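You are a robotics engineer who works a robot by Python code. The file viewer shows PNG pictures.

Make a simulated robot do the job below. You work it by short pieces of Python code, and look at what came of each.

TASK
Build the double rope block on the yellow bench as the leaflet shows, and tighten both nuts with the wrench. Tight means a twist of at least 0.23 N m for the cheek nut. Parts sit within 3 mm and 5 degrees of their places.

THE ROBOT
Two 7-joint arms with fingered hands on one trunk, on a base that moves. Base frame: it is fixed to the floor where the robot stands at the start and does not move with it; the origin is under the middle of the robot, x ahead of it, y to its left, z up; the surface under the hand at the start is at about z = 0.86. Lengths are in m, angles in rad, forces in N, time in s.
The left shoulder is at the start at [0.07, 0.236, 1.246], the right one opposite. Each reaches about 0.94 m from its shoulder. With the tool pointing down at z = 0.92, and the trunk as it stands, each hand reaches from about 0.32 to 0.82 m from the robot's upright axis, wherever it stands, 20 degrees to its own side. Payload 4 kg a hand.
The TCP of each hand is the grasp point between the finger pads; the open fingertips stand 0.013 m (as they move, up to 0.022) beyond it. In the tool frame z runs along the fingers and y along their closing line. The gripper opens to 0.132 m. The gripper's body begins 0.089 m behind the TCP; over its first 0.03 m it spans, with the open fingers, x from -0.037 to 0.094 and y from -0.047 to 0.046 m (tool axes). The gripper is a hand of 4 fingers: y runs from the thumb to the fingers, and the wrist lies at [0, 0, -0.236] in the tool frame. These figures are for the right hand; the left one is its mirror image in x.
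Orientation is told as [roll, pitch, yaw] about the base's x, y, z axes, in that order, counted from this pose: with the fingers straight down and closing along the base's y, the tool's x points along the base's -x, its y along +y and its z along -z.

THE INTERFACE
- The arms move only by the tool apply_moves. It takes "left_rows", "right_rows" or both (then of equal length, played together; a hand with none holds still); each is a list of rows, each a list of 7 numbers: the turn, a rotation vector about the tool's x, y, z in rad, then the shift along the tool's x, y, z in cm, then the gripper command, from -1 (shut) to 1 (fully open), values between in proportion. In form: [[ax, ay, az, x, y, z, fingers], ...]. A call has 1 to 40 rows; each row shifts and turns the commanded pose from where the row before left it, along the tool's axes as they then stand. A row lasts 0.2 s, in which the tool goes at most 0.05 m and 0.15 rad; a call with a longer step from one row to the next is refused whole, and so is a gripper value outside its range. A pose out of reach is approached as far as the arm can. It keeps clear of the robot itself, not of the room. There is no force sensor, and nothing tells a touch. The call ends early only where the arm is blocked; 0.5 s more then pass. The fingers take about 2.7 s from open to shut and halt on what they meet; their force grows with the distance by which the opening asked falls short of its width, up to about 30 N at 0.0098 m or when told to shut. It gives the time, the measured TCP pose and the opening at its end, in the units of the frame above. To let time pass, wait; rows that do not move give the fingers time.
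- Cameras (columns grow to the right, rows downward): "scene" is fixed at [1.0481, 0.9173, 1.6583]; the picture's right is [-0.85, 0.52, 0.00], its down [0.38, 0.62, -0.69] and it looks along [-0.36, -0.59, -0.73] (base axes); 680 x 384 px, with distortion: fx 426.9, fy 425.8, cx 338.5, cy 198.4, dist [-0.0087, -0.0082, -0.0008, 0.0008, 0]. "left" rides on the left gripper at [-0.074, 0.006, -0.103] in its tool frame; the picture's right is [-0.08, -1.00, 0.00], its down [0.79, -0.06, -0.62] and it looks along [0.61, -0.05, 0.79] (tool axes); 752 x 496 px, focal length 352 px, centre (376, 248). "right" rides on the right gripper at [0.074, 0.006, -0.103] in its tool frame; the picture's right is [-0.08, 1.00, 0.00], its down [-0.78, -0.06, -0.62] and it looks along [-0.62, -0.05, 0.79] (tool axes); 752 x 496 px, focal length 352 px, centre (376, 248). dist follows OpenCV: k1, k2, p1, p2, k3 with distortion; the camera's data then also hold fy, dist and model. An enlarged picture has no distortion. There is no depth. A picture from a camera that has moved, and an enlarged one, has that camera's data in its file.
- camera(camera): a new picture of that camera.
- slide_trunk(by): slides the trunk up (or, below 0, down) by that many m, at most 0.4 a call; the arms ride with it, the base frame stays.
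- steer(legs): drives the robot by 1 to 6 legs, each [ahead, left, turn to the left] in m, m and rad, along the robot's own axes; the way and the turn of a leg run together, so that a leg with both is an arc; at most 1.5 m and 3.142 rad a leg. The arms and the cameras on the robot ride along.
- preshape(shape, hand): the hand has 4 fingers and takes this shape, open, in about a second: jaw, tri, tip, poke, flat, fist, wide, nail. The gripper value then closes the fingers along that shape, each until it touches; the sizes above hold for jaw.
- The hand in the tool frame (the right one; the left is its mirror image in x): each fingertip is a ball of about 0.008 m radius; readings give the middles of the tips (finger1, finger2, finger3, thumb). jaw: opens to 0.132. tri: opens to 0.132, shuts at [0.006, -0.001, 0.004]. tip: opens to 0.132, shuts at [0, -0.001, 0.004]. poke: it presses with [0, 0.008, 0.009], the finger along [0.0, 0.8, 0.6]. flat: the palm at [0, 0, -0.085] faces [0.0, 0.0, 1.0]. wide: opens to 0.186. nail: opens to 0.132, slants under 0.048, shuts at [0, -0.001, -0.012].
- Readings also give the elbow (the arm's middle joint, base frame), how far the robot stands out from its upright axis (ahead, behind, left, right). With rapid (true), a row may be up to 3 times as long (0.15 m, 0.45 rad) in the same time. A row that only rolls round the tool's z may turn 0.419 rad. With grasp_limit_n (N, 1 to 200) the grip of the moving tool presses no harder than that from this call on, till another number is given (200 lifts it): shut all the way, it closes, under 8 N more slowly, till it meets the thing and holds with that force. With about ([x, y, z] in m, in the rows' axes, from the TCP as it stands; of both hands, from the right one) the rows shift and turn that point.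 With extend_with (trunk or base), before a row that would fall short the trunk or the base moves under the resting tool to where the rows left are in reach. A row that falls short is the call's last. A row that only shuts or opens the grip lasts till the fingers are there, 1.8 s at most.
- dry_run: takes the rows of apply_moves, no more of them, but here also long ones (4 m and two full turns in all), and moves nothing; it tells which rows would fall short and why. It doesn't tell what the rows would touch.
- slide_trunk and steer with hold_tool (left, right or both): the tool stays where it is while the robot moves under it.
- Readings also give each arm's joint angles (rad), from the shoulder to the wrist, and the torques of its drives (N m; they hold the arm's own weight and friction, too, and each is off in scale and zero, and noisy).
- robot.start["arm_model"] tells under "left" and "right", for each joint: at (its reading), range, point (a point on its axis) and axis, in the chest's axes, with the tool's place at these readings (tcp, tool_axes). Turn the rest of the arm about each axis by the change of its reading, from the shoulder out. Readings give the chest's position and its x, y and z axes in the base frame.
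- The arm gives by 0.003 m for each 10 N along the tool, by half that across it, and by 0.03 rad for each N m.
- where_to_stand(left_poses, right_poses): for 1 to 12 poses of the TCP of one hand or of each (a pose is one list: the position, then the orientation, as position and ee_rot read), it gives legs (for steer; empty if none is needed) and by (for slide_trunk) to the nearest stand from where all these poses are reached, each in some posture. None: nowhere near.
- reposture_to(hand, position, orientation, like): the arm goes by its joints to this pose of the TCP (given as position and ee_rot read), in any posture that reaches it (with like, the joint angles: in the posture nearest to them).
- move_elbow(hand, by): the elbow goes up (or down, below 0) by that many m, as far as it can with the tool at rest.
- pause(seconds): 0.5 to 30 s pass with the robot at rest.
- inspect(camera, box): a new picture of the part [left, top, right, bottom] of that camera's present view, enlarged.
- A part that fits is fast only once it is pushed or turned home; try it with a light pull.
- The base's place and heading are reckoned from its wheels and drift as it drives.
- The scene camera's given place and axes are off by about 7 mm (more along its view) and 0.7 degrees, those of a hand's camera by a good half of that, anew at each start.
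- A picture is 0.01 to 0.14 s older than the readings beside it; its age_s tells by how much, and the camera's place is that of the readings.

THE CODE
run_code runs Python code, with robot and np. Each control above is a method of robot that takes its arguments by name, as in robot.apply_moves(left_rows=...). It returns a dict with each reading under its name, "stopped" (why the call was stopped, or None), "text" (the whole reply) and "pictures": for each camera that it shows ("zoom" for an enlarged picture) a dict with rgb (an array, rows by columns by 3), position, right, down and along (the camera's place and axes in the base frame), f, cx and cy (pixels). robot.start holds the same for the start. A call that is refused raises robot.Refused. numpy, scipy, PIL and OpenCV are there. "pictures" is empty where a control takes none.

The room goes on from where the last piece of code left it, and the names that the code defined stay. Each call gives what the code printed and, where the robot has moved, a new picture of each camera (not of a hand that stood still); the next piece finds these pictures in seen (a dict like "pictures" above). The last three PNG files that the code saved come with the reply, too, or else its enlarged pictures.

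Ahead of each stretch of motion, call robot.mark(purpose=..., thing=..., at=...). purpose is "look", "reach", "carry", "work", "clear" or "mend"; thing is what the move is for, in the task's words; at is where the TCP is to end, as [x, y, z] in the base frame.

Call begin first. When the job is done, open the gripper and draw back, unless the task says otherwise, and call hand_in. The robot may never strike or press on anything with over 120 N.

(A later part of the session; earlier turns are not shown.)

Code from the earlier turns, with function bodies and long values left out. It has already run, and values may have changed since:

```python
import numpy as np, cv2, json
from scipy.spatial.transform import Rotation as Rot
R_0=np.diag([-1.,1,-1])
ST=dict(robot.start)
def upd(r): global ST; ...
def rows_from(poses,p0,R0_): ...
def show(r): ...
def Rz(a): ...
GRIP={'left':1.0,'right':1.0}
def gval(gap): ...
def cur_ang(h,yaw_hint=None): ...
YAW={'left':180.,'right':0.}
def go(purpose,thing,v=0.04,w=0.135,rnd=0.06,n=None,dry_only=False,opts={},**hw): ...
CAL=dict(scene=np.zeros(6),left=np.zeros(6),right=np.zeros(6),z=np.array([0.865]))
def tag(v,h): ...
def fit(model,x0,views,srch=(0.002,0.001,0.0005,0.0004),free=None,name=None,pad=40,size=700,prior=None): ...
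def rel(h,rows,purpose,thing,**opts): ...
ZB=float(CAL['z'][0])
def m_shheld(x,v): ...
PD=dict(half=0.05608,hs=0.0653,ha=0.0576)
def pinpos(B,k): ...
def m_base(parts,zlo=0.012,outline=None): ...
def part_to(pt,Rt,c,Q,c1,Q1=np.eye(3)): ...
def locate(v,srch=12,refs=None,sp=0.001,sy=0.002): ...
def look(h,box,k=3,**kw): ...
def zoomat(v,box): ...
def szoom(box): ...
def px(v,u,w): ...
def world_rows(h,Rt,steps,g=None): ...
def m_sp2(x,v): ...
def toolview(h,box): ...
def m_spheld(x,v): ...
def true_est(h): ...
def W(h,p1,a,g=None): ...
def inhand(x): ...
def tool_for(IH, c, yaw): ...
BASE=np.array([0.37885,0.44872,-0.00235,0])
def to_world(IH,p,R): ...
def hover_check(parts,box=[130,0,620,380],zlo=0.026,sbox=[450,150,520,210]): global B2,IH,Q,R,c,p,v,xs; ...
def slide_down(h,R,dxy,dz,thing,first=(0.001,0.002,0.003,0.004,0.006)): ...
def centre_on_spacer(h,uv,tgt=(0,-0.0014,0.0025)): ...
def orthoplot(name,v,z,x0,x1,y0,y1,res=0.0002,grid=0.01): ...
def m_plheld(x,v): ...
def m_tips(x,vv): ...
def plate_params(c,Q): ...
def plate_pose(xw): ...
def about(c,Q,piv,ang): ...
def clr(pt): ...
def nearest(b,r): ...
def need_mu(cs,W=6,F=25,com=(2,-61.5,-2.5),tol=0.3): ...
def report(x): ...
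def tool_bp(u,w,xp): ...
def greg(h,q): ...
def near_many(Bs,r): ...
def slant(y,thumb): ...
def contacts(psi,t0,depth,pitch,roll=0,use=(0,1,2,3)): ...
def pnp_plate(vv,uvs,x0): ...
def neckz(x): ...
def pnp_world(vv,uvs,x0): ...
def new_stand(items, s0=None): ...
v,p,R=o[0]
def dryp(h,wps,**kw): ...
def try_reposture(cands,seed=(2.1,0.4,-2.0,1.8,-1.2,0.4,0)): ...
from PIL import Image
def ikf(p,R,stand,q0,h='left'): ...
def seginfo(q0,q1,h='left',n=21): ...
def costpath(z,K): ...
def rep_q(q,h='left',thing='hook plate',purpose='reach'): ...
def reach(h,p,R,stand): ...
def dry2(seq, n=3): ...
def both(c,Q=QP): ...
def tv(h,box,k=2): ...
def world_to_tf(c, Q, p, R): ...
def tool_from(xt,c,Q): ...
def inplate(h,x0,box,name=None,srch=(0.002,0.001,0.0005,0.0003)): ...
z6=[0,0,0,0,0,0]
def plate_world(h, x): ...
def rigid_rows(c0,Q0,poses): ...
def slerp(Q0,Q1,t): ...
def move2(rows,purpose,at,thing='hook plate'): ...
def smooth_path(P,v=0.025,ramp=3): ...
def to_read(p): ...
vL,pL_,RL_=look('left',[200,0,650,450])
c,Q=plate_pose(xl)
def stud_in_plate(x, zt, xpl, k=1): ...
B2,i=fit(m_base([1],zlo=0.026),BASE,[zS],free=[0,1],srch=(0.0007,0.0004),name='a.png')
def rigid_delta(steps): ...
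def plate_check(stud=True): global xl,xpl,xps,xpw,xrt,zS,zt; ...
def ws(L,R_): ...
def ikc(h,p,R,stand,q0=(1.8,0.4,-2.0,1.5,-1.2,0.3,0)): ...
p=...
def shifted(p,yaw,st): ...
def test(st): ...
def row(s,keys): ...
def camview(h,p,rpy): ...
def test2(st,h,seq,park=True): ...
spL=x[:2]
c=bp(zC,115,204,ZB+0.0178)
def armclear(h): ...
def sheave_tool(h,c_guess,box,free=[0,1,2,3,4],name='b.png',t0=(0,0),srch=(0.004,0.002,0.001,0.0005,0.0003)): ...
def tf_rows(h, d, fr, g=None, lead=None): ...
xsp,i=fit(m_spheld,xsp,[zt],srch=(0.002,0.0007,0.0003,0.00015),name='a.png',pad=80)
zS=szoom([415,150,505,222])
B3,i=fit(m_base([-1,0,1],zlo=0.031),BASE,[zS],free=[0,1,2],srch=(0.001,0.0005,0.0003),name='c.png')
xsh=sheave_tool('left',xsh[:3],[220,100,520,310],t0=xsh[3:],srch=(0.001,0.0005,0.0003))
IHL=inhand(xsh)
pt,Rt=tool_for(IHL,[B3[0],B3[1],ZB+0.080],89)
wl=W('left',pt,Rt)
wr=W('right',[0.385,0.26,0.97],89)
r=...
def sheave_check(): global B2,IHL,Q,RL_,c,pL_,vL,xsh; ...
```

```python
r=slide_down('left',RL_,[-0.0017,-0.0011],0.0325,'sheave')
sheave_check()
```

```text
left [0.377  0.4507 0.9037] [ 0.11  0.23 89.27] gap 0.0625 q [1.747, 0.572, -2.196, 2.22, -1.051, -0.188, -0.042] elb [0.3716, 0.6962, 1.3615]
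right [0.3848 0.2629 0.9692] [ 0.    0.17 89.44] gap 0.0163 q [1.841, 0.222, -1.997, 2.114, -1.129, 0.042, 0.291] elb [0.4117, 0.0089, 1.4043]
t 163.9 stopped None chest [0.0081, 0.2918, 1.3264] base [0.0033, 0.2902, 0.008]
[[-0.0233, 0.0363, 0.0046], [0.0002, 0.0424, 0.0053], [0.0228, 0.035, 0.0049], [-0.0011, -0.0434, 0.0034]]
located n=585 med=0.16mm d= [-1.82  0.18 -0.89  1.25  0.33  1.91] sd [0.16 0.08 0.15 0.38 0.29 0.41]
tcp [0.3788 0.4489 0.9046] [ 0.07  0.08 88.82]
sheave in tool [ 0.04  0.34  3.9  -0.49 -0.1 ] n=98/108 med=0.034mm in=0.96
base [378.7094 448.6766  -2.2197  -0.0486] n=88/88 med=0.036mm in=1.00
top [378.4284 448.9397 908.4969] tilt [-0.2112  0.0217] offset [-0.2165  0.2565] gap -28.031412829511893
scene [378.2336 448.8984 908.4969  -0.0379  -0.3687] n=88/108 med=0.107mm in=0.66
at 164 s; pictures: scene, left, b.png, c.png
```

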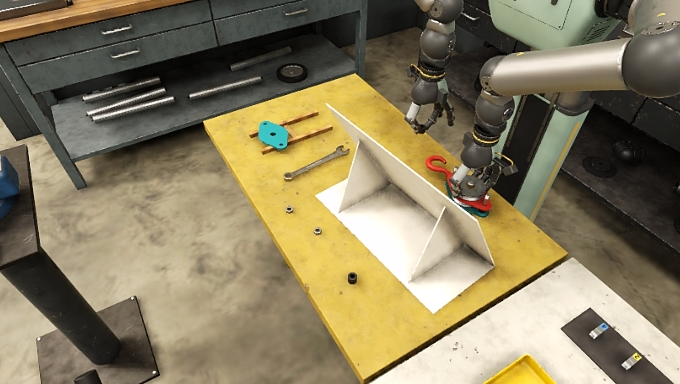

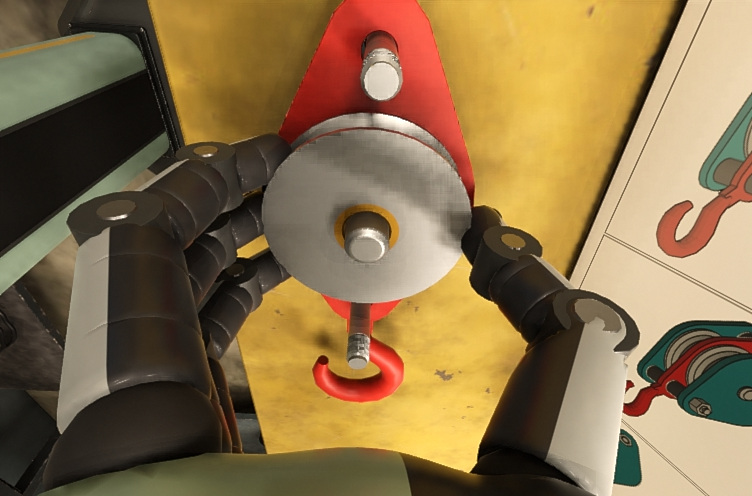

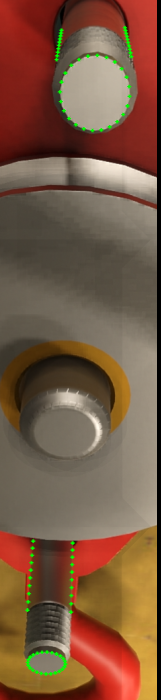

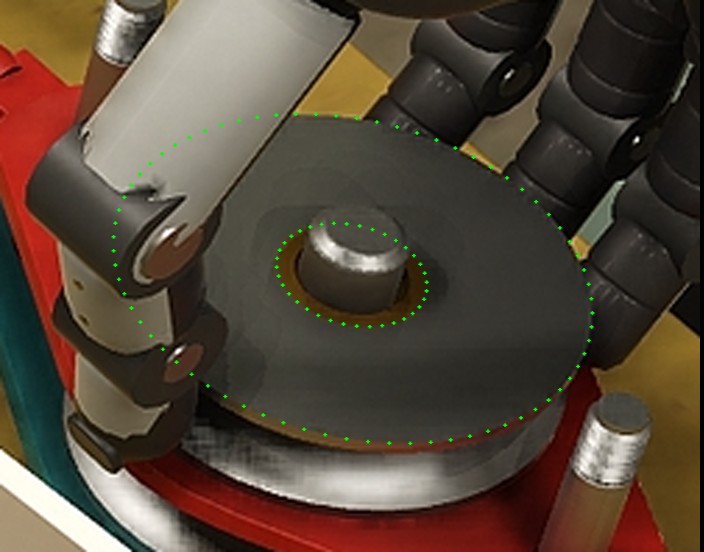

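```python
r=rel('left',[z6+[gval(0.096)]],'clear','sheave')
print(ST['left_finger_gap'])
if ST['left_finger_gap']>0.088:
    zt=toolview('right',[314,192,439,275]);xsp,i=fit(m_spheld,xsp,[zt],srch=(0.002,0.0007,0.0003,0.00015));print(xsp*1000,i);IH=inhand(xsp)
    pt,Rt=tool_for(IH,[*pinpos(BASE,-1),ZB+PD['hs']+0.006+0.0178],89);wr=W('right',pt,Rt)
    pl=np.array(ST['left_position'])
    r=go('carry','spacer',v=0.04,rnd=0.05,right=[(wr[0]+[0,-0.02,0.02],wr[1],None),wr],left=[(pl+[0,0,0.12],89,None),(np.array([0.47,0.50,1.19]),55,None),(np.array([0.60,0.51,1.19]),15,None)])
    hover_check([-1,0,1],zlo=0.048)
```

```text
left [0.3767 0.451  0.9039] [ 0.11  0.11 89.27] gap 0.0956 q [1.747, 0.572, -2.196, 2.22, -1.051, -0.188, -0.042] elb [0.3716, 0.6962, 1.3615]
right [0.3847 0.2629 0.9692] [ 0.    0.17 89.44] gap 0.0163 q [1.84, 0.222, -1.998, 2.112, -1.129, 0.042, 0.29] elb [0.4117, 0.0089, 1.4043]
t 165.6 stopped None chest [0.0076, 0.2918, 1.3264] base [0.0032, 0.2902, 0.008]
[[-0.0226, 0.0564, 0.0048], [0.0004, 0.0565, 0.0054], [0.023, 0.0559, 0.0046], [-0.0001, -0.0572, 0.004]]
0.0956
[-0.099  -0.686   3.7612 -1.2674  0.6202] n=72/80 med=0.030mm in=1.00
15 rows: every row is in reach
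left [0.5991 0.5101 1.191 ] [ 0.34 -0.11 15.07] gap 0.0962 q [2.344, 0.375, -2.358, 1.478, -1.204, 0.737, -1.934] elb [0.3235, 0.6352, 1.54]
right [0.3755 0.3933 0.9475] [ 0.74 -0.4  89.38] gap 0.0164 q [1.745, -0.131, -1.939, 1.777, -1.143, 0.098, 0.342] elb [0.4113, 0.1307, 1.3743]
t 169.6 stopped None chest [0.0088, 0.2912, 1.3251] base [0.0033, 0.2902, 0.008]
located n=326 med=0.14mm d= [ 0.85  0.05 -0.39  0.97  0.36  0.86] sd [0.17 0.09 0.15 0.53 0.62 0.34]
tcp [0.3791 0.3912 0.9468] [ 0.83 -0.39 89.06]
in hand [-0.0676 -0.0017  3.8591 -4.4337  0.8631] n=71/80 med=0.034mm in=1.00
base [378.8468 448.0331  -2.2206   0.3773] n=95/132 med=0.039mm in=0.96
top [379.1665 391.1348 950.6988] bottom [379.6986 391.0931 932.9068] tilt deg [-1.7126  0.1342]
stud -1 offset [ 2.097  -0.8739] gap 5.752486156740358
stud 1 offset [  -0.3934 -113.0062] gap 5.752486156740358
scene [378.7784 391.1467 950.6988  -0.2344  -2.9894] n=37/80 med=0.127mm in=0.59
at 170 s; pictures: scene, right, left, a.png, b.png, c.png
```

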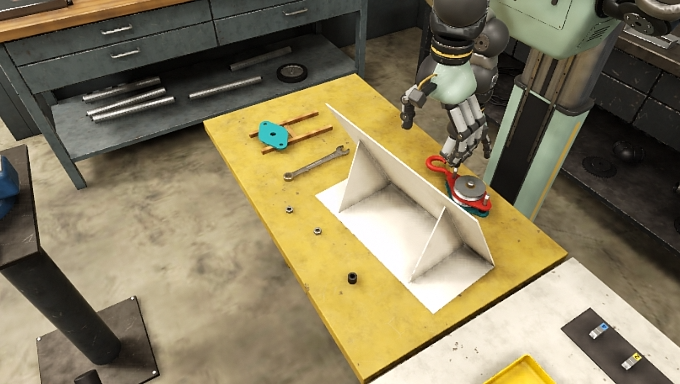

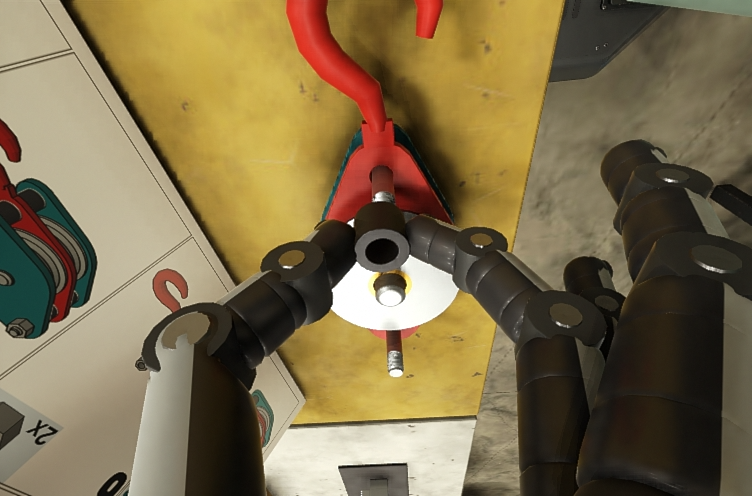

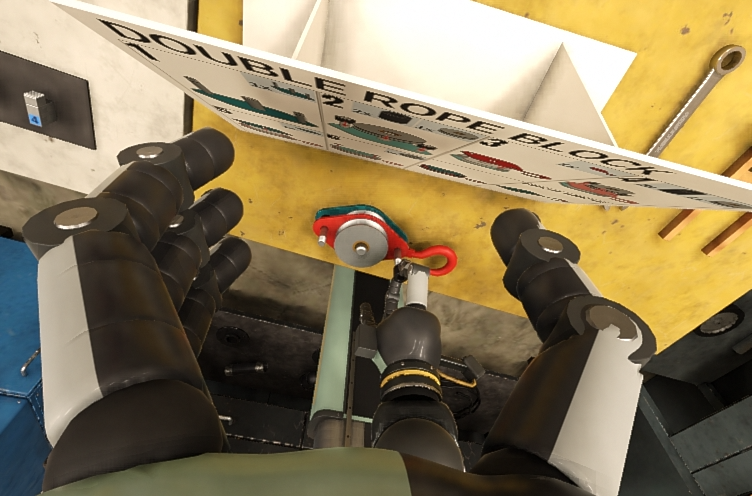

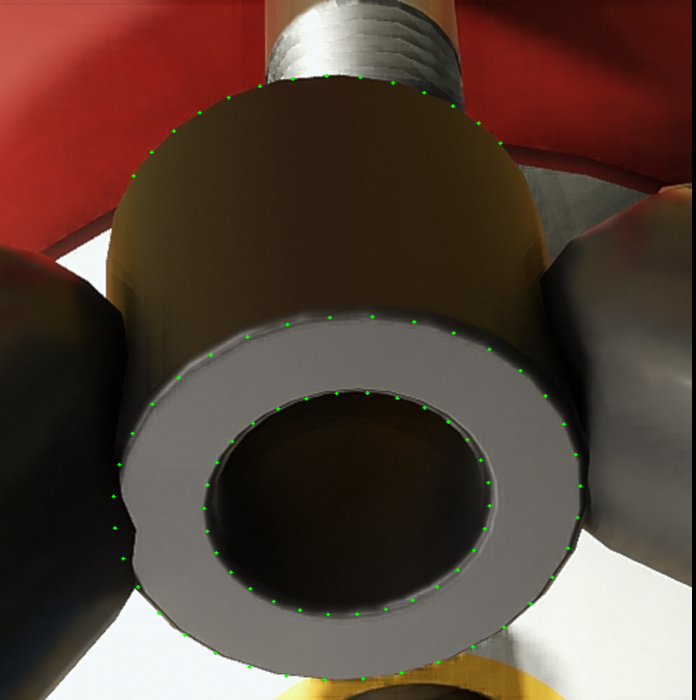

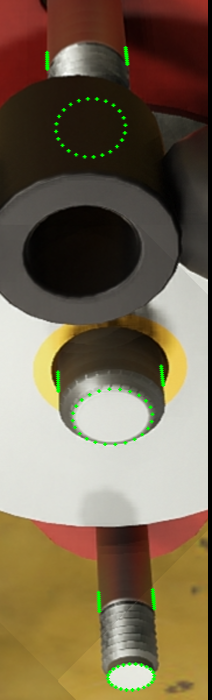

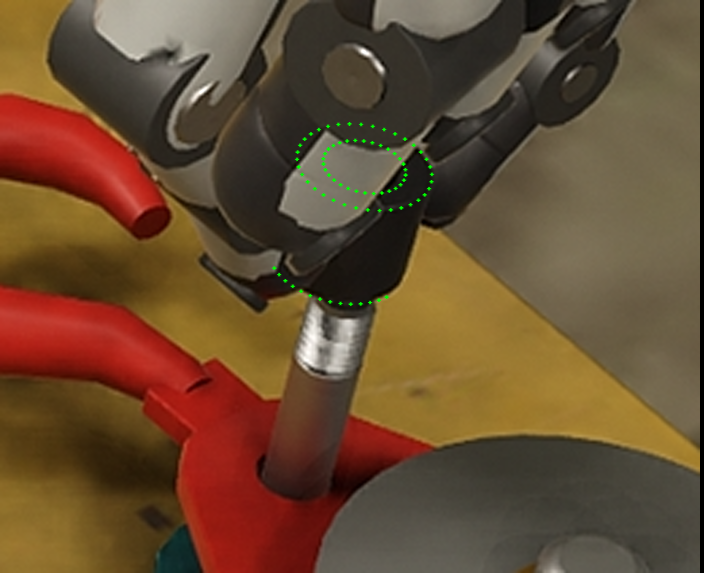

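```python
def move_part(h,p,R,c,Q,targets,purpose,thing,g=None):
    # targets: list of (c1,Q1) true poses of the held part, one row each
    ps=[part_to(p,R,c,Q,c1,Q1)+(GRIP[h] if g is None else g,) for c1,Q1 in targets]
    return rel(h,rows_from(ps,p,R),purpose,thing)
def upright(Q):
    n=Q[:,2];ax=np.cross(n,[0,0,1.]);s=np.linalg.norm(ax);return Rot.from_rotvec(ax/max(s,1e-12)*np.arcsin(s)).as_matrix()@Q
tg=np.r_[pinpos(B2,-1)+[0,0.0002],c[2]-0.003];Qu=upright(Q)
r=move_part('right',p,R,c,Q,[(c+(tg-c)*0.6,slerp(Q,Qu,0.6)),(tg,Qu)],'carry','spacer')
hover_check([-1,0,1],zlo=0.048)
```

```text
left [0.5991 0.5102 1.1911] [ 0.34 -0.11 15.07] gap 0.0962 q [2.344, 0.375, -2.358, 1.48, -1.204, 0.737, -1.932] elb [0.3235, 0.6352, 1.54]
right [0.376  0.3935 0.9447] [ 2.35 -0.63 89.38] gap 0.0164 q [1.733, -0.122, -1.941, 1.763, -1.134, 0.119, 0.323] elb [0.4139, 0.1298, 1.3688]
t 170.4 stopped None chest [0.0088, 0.2912, 1.3251] base [0.0033, 0.2902, 0.008]
[[0.0231, 0.0781, 0.0028], [0.0001, 0.0154, 0.0051], [-0.0236, 0.0784, 0.0038], [0.0007, -0.0169, 0.0031]]
located n=305 med=0.15mm d= [ 0.64 -0.03 -1.32  1.53  0.22  0.6 ] sd [0.16 0.09 0.16 0.55 0.57 0.35]
tcp [0.3778 0.3917 0.9443] [ 2.4  -0.58 88.99]
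in hand [-0.0745  0.006   3.8651 -4.4763  0.9076] n=72/80 med=0.030mm in=1.00
base [378.8369 448.2755  -2.2014   0.2629] n=93/132 med=0.040mm in=0.91
top [377.9294 391.6029 948.1431] bottom [377.9825 391.6211 930.3432] tilt deg [-0.1707 -0.0584]
stud -1 offset [ 0.3801 -0.588 ] gap 3.3031781099505944
stud 1 offset [  -2.0889 -112.7209] gap 3.3031781099505944
scene [378.0908 391.7791 948.1431   0.102   -0.298 ] n=45/80 med=0.191mm in=0.51
at 170 s; pictures: scene, a.png, b.png, c.png
```

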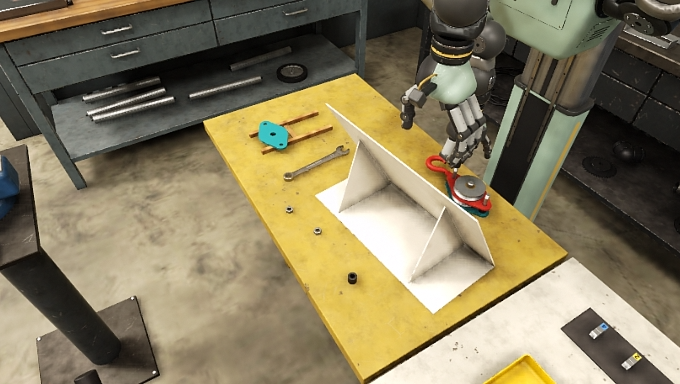

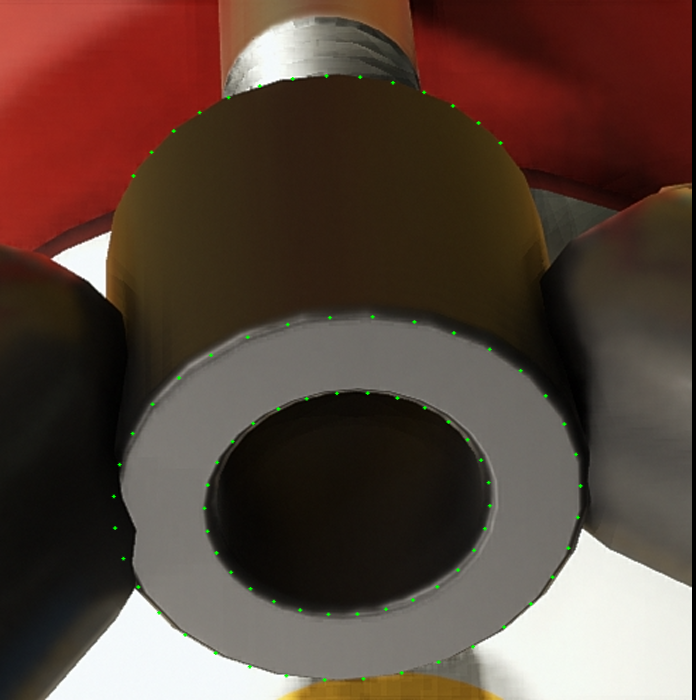

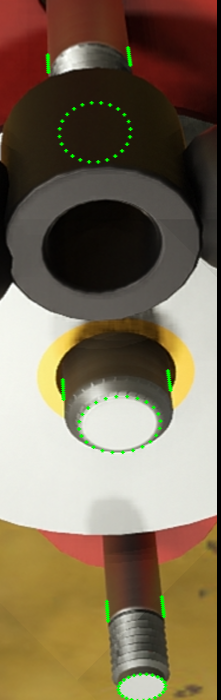

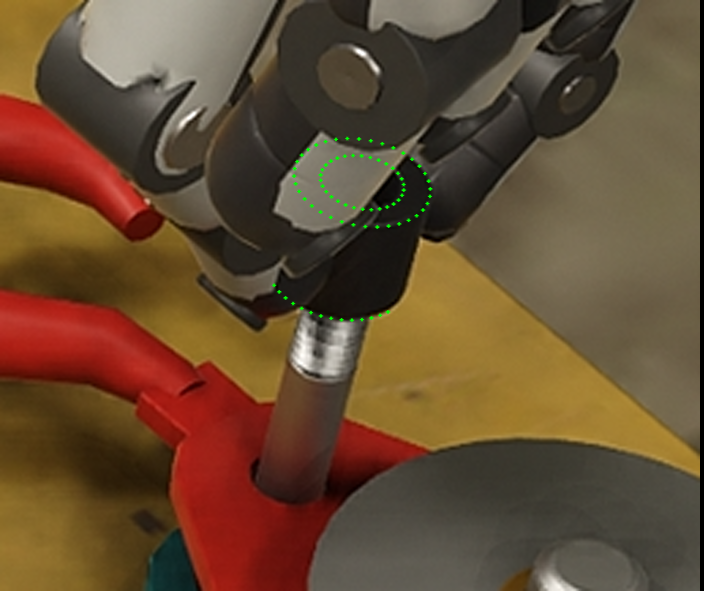

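```python
r=slide_down('right',R,[-0.0004,0.0007],0.0388,'spacer')
v,p,R=look('right',[130,0,620,380])
zt=toolview('right',[314,192,439,275]);x,i=fit(m_spheld,[*(R_0@IH[0]),*(Rot.from_matrix(R_0@IH[1]).as_rotvec()[:2]/10)],[zt],srch=(0.0015,0.0007,0.0003,0.00015),name='a.png',pad=80);print(x*1000,i)
c,Q=to_world(inhand(x),p,R);print(c*1000,(c[2]-ZB)*1000,pinpos(BASE,-1)*1000)
```

```text
left [0.599  0.5103 1.1911] [ 0.34 -0.23 15.07] gap 0.0962 q [2.342, 0.375, -2.358, 1.48, -1.203, 0.735, -1.932] elb [0.3241, 0.6341, 1.5423]
right [0.3745 0.395  0.9055] [ 2.46 -0.63 89.44] gap 0.0169 q [1.67, -0.154, -2.012, 1.709, -1.082, 0.072, 0.298] elb [0.4106, 0.135, 1.3473]
t 172.4 stopped None chest [0.0089, 0.2906, 1.3267] base [0.0033, 0.2902, 0.008]
[[0.0231, 0.0781, 0.0028], [0.0001, 0.0154, 0.0051], [-0.0236, 0.0784, 0.0038], [0.0007, -0.0169, 0.0031]]
located n=54 med=0.18mm d= [ 0.01 -0.24 -1.1  -0.54  0.5  -0.16] sd [0.29 0.24 0.2  1.43 1.33 1.12]
tcp [0.377  0.3935 0.9055] [ 2.49 -0.57 88.9 ]
[-0.1744 -0.0155  4.0644 -4.9028  1.0885] n=65/80 med=0.027mm in=1.00
[377.1969 393.2921 909.538 ] 48.060933199930545 [377.547  392.6406]
at 172 s; pictures: scene, right, a.png
```

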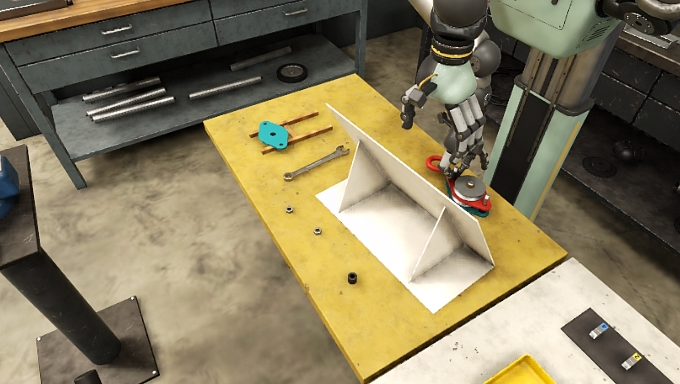

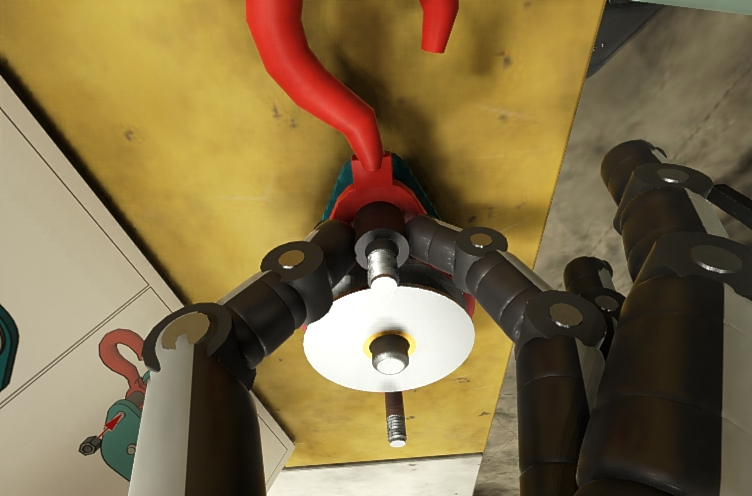

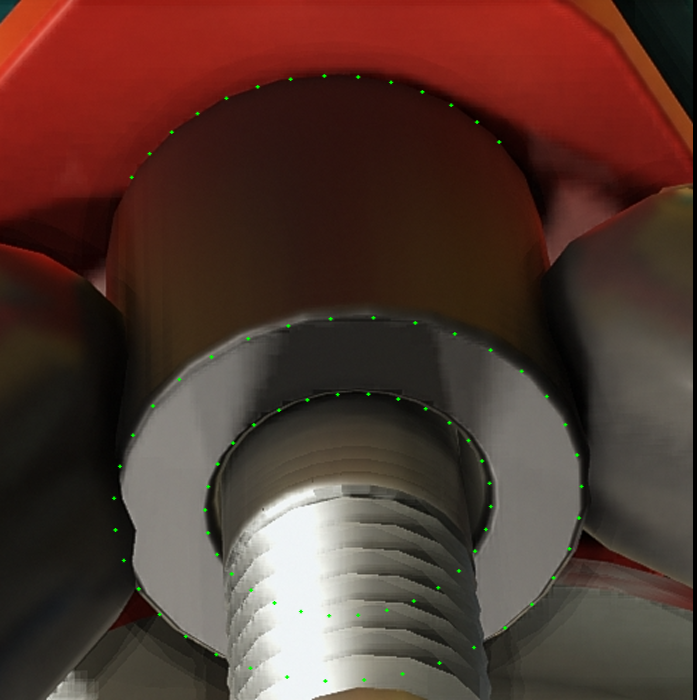

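```python
r=rel('right',[z6+[gval(0.038)]],'clear','spacer')
if ST['right_finger_gap']>0.033:
    pr=np.array(ST['right_position'])
    r=go('reach','teal cheek',v=0.045,rnd=0.04,right=[(pr+[0,0,0.075],None,None),(np.array([0.44,0.16,0.99]),89,gval(0.06)),W('right',[0.6919,-0.0299,0.96],89,gval(0.104))])
    r=upd(robot.preshape(shape='jaw',hand='right'));GRIP['right']=1.0
    robot.mark(purpose='reach',thing='spacer',at=[0.76,0.5,0.92])
    r=upd(robot.preshape(shape='tip',hand='left'));GRIP['left']=1.0;show(r);print(ST['left_fingertips'],ST['right_fingertips'])
```

```text
left [0.599  0.5103 1.1911] [ 0.34 -0.23 15.07] gap 0.0962 q [2.342, 0.375, -2.358, 1.48, -1.203, 0.735, -1.932] elb [0.3258, 0.6342, 1.5416]
right [0.3744 0.395  0.9057] [ 2.46 -0.57 89.32] gap 0.0369 q [1.67, -0.154, -2.012, 1.709, -1.082, 0.072, 0.298] elb [0.4106, 0.135, 1.3473]
t 174.1 stopped None chest [0.0089, 0.2906, 1.3267] base [0.0033, 0.2902, 0.008]
[[0.0228, 0.1019, -0.011], [0.0002, 0.0273, 0.0059], [-0.0229, 0.1, -0.0095], [-0.0005, -0.0285, 0.004]]
16 rows: every row is in reach
left [0.5988 0.5076 1.1911] [ 0.34 -0.23 15.07] gap 0.0962 q [2.351, 0.375, -2.36, 1.478, -1.21, 0.742, -1.936] elb [0.3237, 0.6342, 1.541]
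right [ 0.6915 -0.0252  0.9614] [-0.06  0.06 89.55] gap 0.1037 q [1.731, 0.393, -2.274, 0.878, -1.14, 0.51, -1.009] elb [0.4068, -0.0548, 1.3572]
t 178.4 stopped None chest [0.0101, 0.2896, 1.3224] base [0.0032, 0.2902, 0.008]
left [0.5988 0.5076 1.1912] [ 0.34 -0.23 15.07] gap 0.1289 q [2.351, 0.375, -2.36, 1.478, -1.21, 0.742, -1.936] elb [0.3237, 0.6342, 1.541]
right [ 0.6929 -0.0253  0.9617] [-0.06  0.06 89.55] gap 0.1315 q [1.73, 0.391, -2.274, 0.876, -1.141, 0.511, -1.009] elb [0.4066, -0.0535, 1.3556]
t 180.2 stopped None chest [0.0101, 0.2896, 1.3224] base [0.0033, 0.2902, 0.008]
[[-0.0232, 0.1023, -0.0107], [0.0001, 0.0735, 0.005], [0.0224, 0.0995, -0.0098], [-0.0005, -0.074, 0.0044]] [[0.0228, 0.0738, 0.0052], [0.0001, 0.074, 0.0061], [-0.0226, 0.0744, 0.0044], [-0.0004, -0.076, 0.0045]]
at 180 s; pictures: scene, right, left
```

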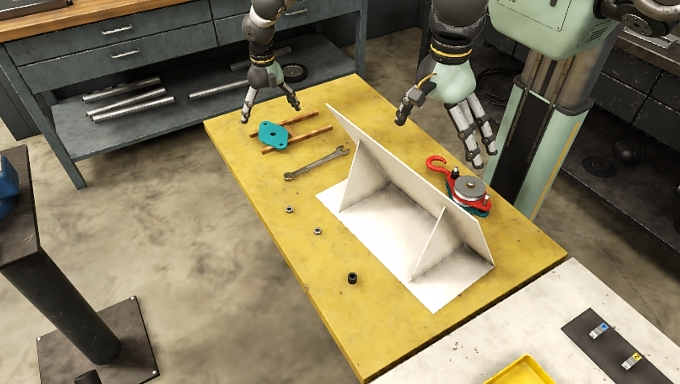

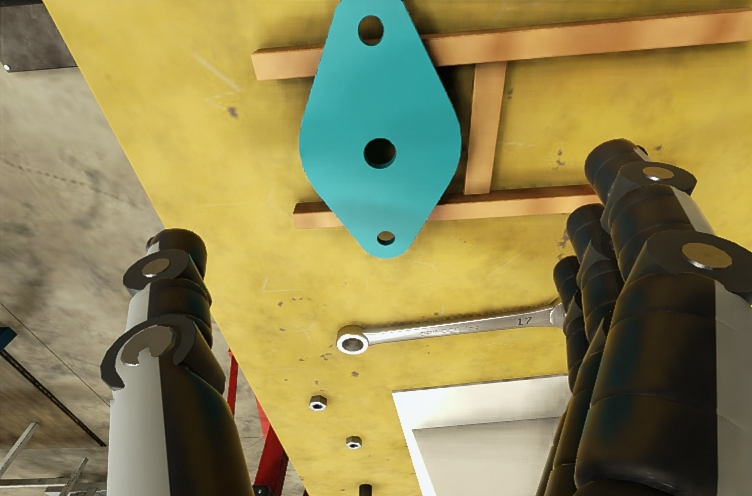

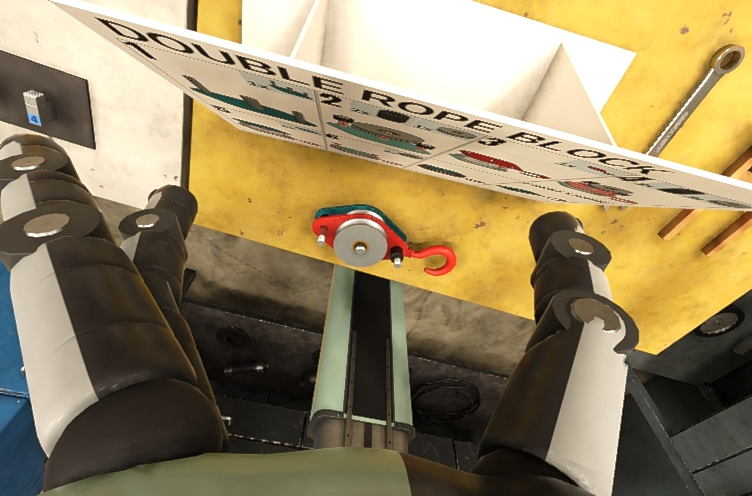

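```python
robot.mark(purpose='reach',thing='spacer',at=[0.74,0.508,1.19])
r=upd(robot.steer(legs=[[0.14,0.0,0.0]]));show(r);STAND=5
for h in YAW: YAW[h]=cur_ang(h)[2]
o=new_stand([('left',[220,0,620,330])],s0=CAL['s',4]);Image.fromarray(o[0][0]['rgb']).save('a.png')
```

```text
left [0.7371 0.5099 1.191 ] [ 0.34 -0.11 15.07] gap 0.1318 q [2.351, 0.375, -2.358, 1.48, -1.21, 0.742, -1.936] elb [0.4565, 0.6357, 1.5387]
right [ 0.8294 -0.0228  0.9605] [ 0.06  0.06 89.55] gap 0.1315 q [1.731, 0.394, -2.272, 0.881, -1.141, 0.506, -1.007] elb [0.539, -0.0534, 1.3538]
t 182.4 stopped None chest [0.1482, 0.2905, 1.3219] base [0.1367, 0.2936, 0.011]
located n=647 med=0.12mm d= [ 2.47  0.01 -1.84  0.32 -0.38  1.99] sd [0.11 0.14 0.11 0.28 0.25 0.11]
tcp [0.743  0.5042 1.1912] [ 0.37 -0.13 14.69]
stand [ 5.1203 -3.4458 -6.6518]
at 182 s; pictures: scene, right, left, a.png
```

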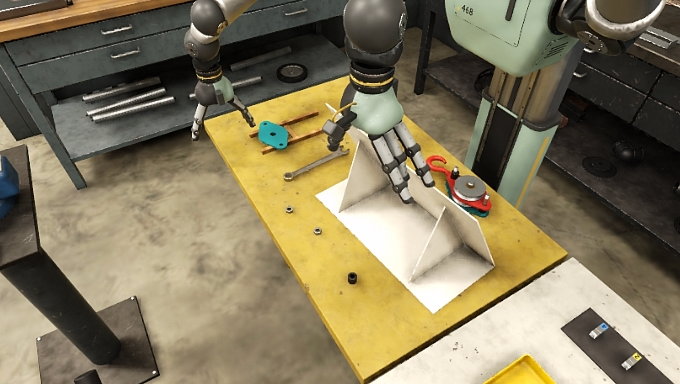

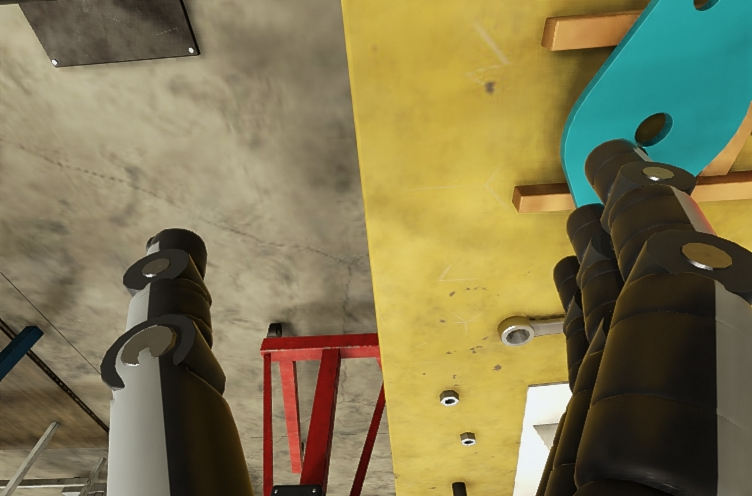

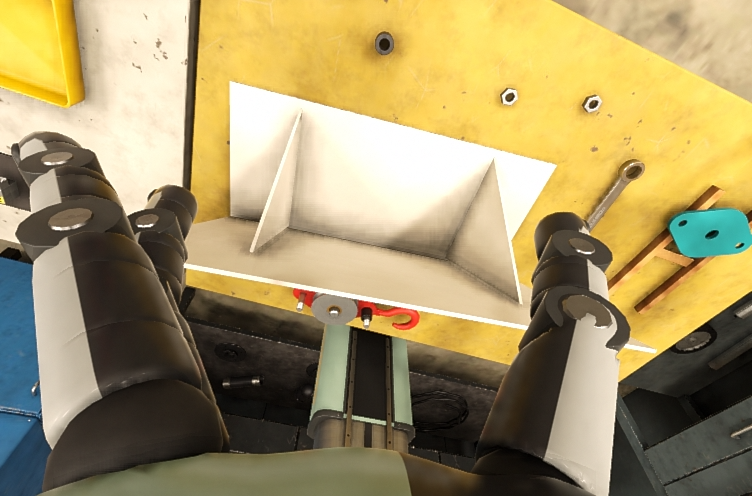

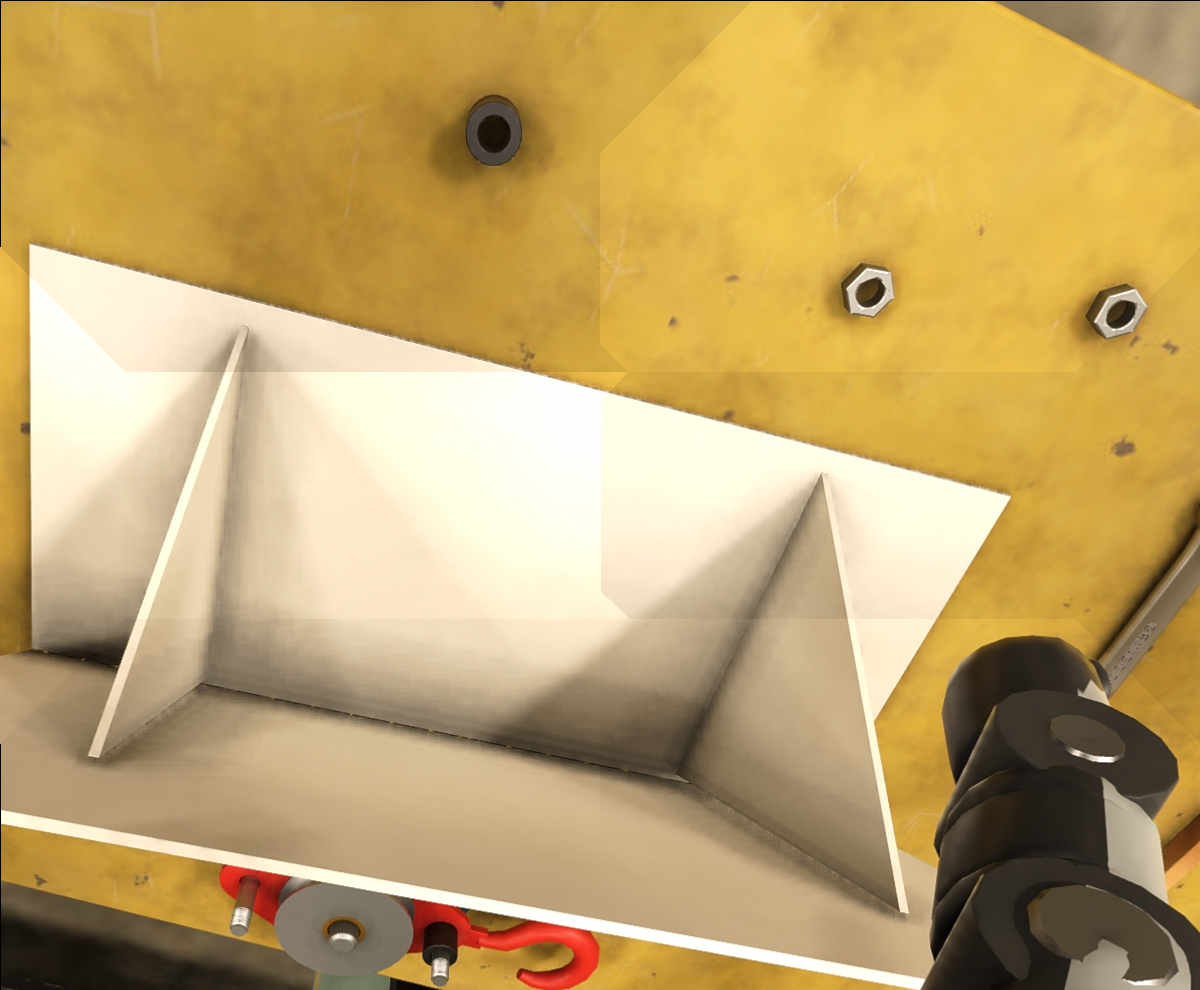

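```python
wl=W('left',[*spL,0.915],15,gval(0.038))
r=go('reach','spacer',v=0.035,left=[wl]);print(armclear('left'),ST['left_fingertips'])
pl,Rl=true_est('left');g=R_0@Rl.T@(np.r_[spL,ZB+0.0178]-pl);print(g*1000)
zt=toolview('left',[305,142,430,225]);xspL,i=fit(m_spheld,[*g,0,0],[zt],free=[0,1,2],srch=(0.003,0.0015,0.0007,0.0003),name='a.png',pad=80);print(xspL*1000,i)
```

```text
11 rows: every row is in reach
left [0.7551 0.5079 0.9146] [ 0.06 -0.23 15.13] gap 0.0391 q [1.728, 0.426, -2.194, 1.339, -1.052, 0.255, -1.948] elb [0.5329, 0.6503, 1.356]
right [ 0.8295 -0.0223  0.961 ] [-0.06  0.06 89.55] gap 0.1315 q [1.731, 0.394, -2.271, 0.883, -1.141, 0.506, -1.007] elb [0.539, -0.0534, 1.3538]
t 185.2 stopped None chest [0.147, 0.2912, 1.3215] base [0.1365, 0.2936, 0.011]
[0.144, 0.121, 0.118] [[-0.0227, 0.1, -0.011], [-0.0008, 0.0258, 0.0045], [0.023, 0.1033, -0.0116], [0.0004, -0.0306, 0.0036]]
[ -0.6326  -0.9747 -35.3197]
[  0.2219  -0.3697 -36.2564   0.       0.    ] n=77/80 med=0.135mm in=0.83
at 185 s; pictures: scene, left, a.png
```

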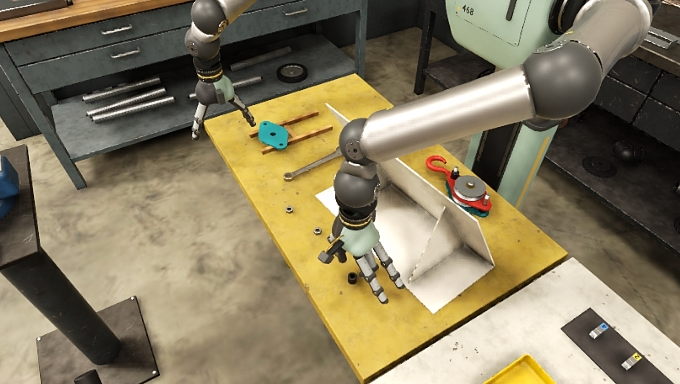

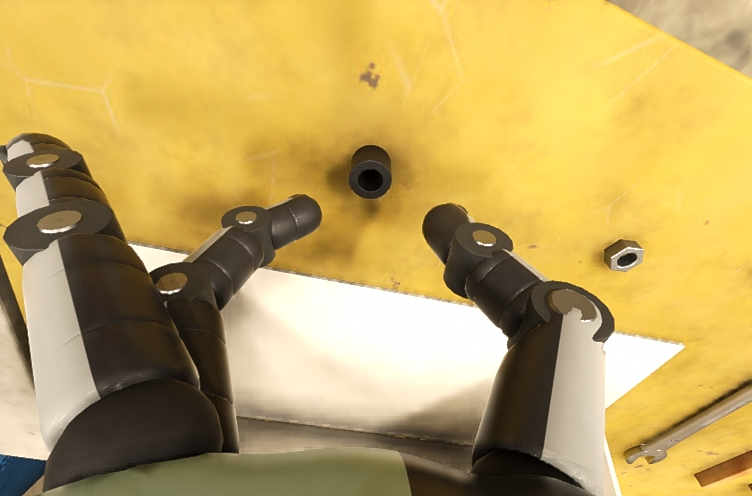

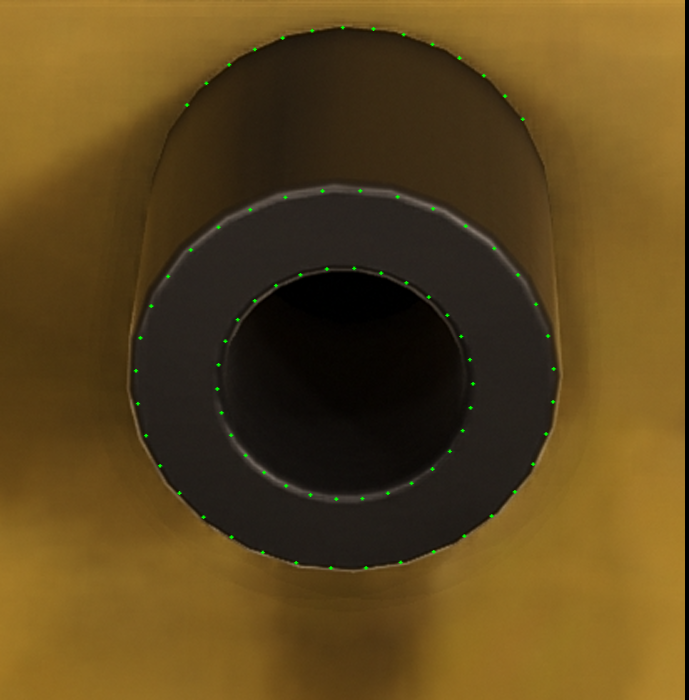

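```python
dL=np.array([0.0001,-0.0004,-0.0358])-[0,-0.0014,0.002]
r=rel('left',tf_rows('left',dL,[2,3,2,1]),'reach','spacer')
BSL=[305,192,430,275]
zt=toolview('left',BSL);xspL,i=fit(m_spheld,[0,-0.0014,0.002,0,0],[zt],free=[0,1,2],srch=(0.003,0.0015,0.0007,0.0003),name='a.png',pad=80);print(xspL*1000,i,armclear('left'))
```

```text
left [0.755  0.5069 0.8766] [ 0.06 -0.23 15.24] gap 0.0376 q [1.656, 0.405, -2.208, 1.288, -1.002, 0.227, -1.96] elb [0.5346, 0.6395, 1.3325]
right [ 0.8295 -0.0224  0.9608] [-0.06  0.06 89.55] gap 0.1315 q [1.731, 0.394, -2.271, 0.883, -1.141, 0.506, -1.007] elb [0.539, -0.0534, 1.3538]
t 186.7 stopped None chest [0.1471, 0.2911, 1.3215] base [0.1365, 0.2936, 0.011]
[[-0.0227, 0.1036, -0.012], [0.0, 0.0266, 0.0048], [0.0232, 0.1013, -0.0113], [-0.0006, -0.0288, 0.0037]]
[ 2.5    -0.672   2.9507  0.      0.    ] n=64/80 med=0.134mm in=0.75 [0.116, 0.113, 0.117]
at 187 s; pictures: scene, left, a.png
```

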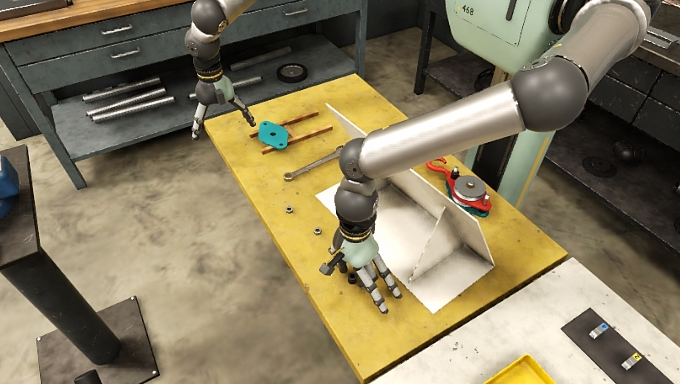

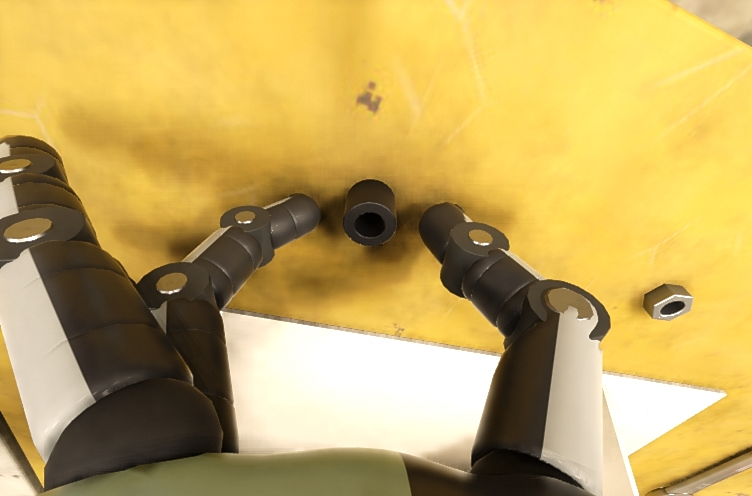

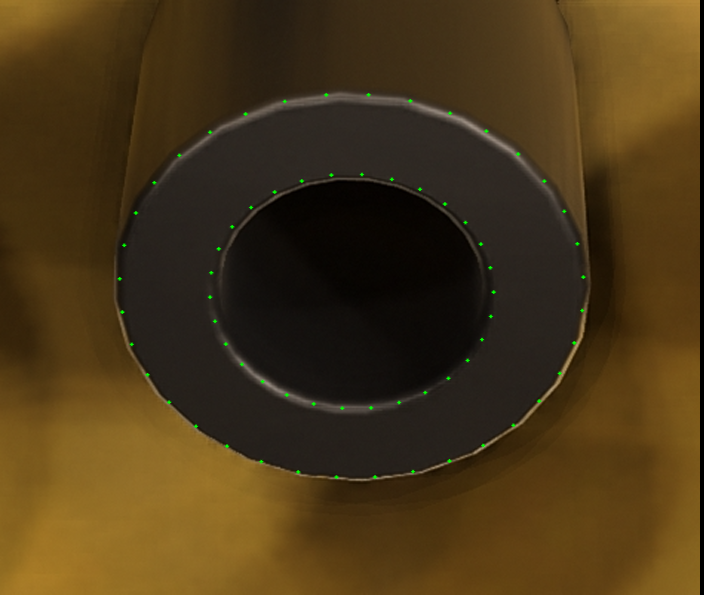

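```python
BSL=[305,172,430,255]
zt=toolview('left',BSL)
for z0 in (0.001,0.003):
    xspL,i=fit(m_spheld,[0.0015,-0.0007,z0,0,0],[zt],free=[0,1,2],srch=(0.002,0.001,0.0005,0.0003),name='a.png',pad=80);print(xspL*1000,i)
```

```text
[ 1.613  -0.7147  1.8862  0.      0.    ] n=77/80 med=0.093mm in=0.78
[ 1.6232 -0.7158  1.9057  0.      0.    ] n=77/80 med=0.093mm in=0.78
at 187 s; pictures: a.png
```

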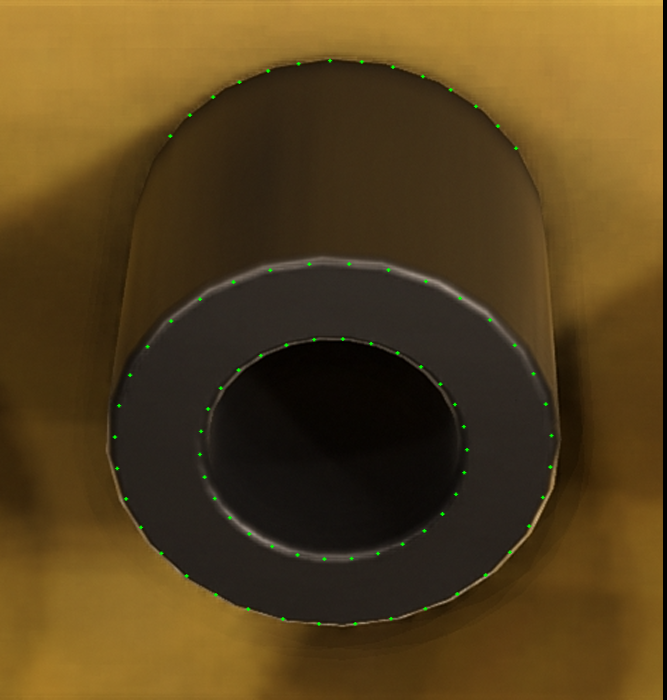

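```python
d=R_0@np.array([0.0015,0.0005,-0.0004])*100
r=rel('left',[[0,0,0,*d,GRIP['left']],z6+[-1]],'reach','spacer',grasp_limit_n=10)
r=rel('left',[z6+[-1]]*2+[[0,0,0,0,0,-a,-1] for a in (0.4,0.8,1.0)],'carry','spacer')
zt=toolview('left',BSL);xspL,i=fit(m_spheld,[0,-0.001,0.0025,0,0],[zt],srch=(0.002,0.001,0.0005,0.0003),name='a.png',pad=80);print(xspL*1000,i)
```

```text
left [0.7541 0.5083 0.8764] [ 0.06 -0.23 15.24] gap 0.0165 q [1.655, 0.405, -2.21, 1.279, -1.0, 0.23, -1.965] elb [0.5346, 0.6395, 1.3325]
right [ 0.8295 -0.0223  0.9607] [-0.06  0.06 89.55] gap 0.1315 q [1.731, 0.394, -2.271, 0.883, -1.141, 0.506, -1.007] elb [0.539, -0.0534, 1.3538]
t 188.5 stopped None chest [0.1471, 0.2911, 1.3215] base [0.1365, 0.2936, 0.011]
[[-0.0237, 0.0937, -0.0051], [-0.0002, 0.0135, 0.0051], [0.0225, 0.0911, -0.0028], [0.0001, -0.0184, 0.0029]]
left [0.7547 0.5072 0.8991] [ 0.06 -0.23 15.13] gap 0.0166 q [1.696, 0.421, -2.197, 1.314, -1.031, 0.241, -1.958] elb [0.538, 0.6495, 1.3461]
right [ 0.8295 -0.0224  0.9608] [-0.06  0.06 89.55] gap 0.1315 q [1.731, 0.394, -2.272, 0.883, -1.141, 0.506, -1.007] elb [0.539, -0.0534, 1.3538]
t 190.0 stopped None chest [0.147, 0.2911, 1.3215] base [0.1365, 0.2936, 0.011]
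[[-0.023, 0.0782, 0.004], [-0.0002, 0.0135, 0.0051], [0.0237, 0.08, 0.0029], [0.0001, -0.0184, 0.0029]]
[ 0.6584 -1.5756  2.8633 -1.6751  2.2462] n=75/80 med=0.046mm in=0.93
at 190 s; pictures: scene, left, a.png
```

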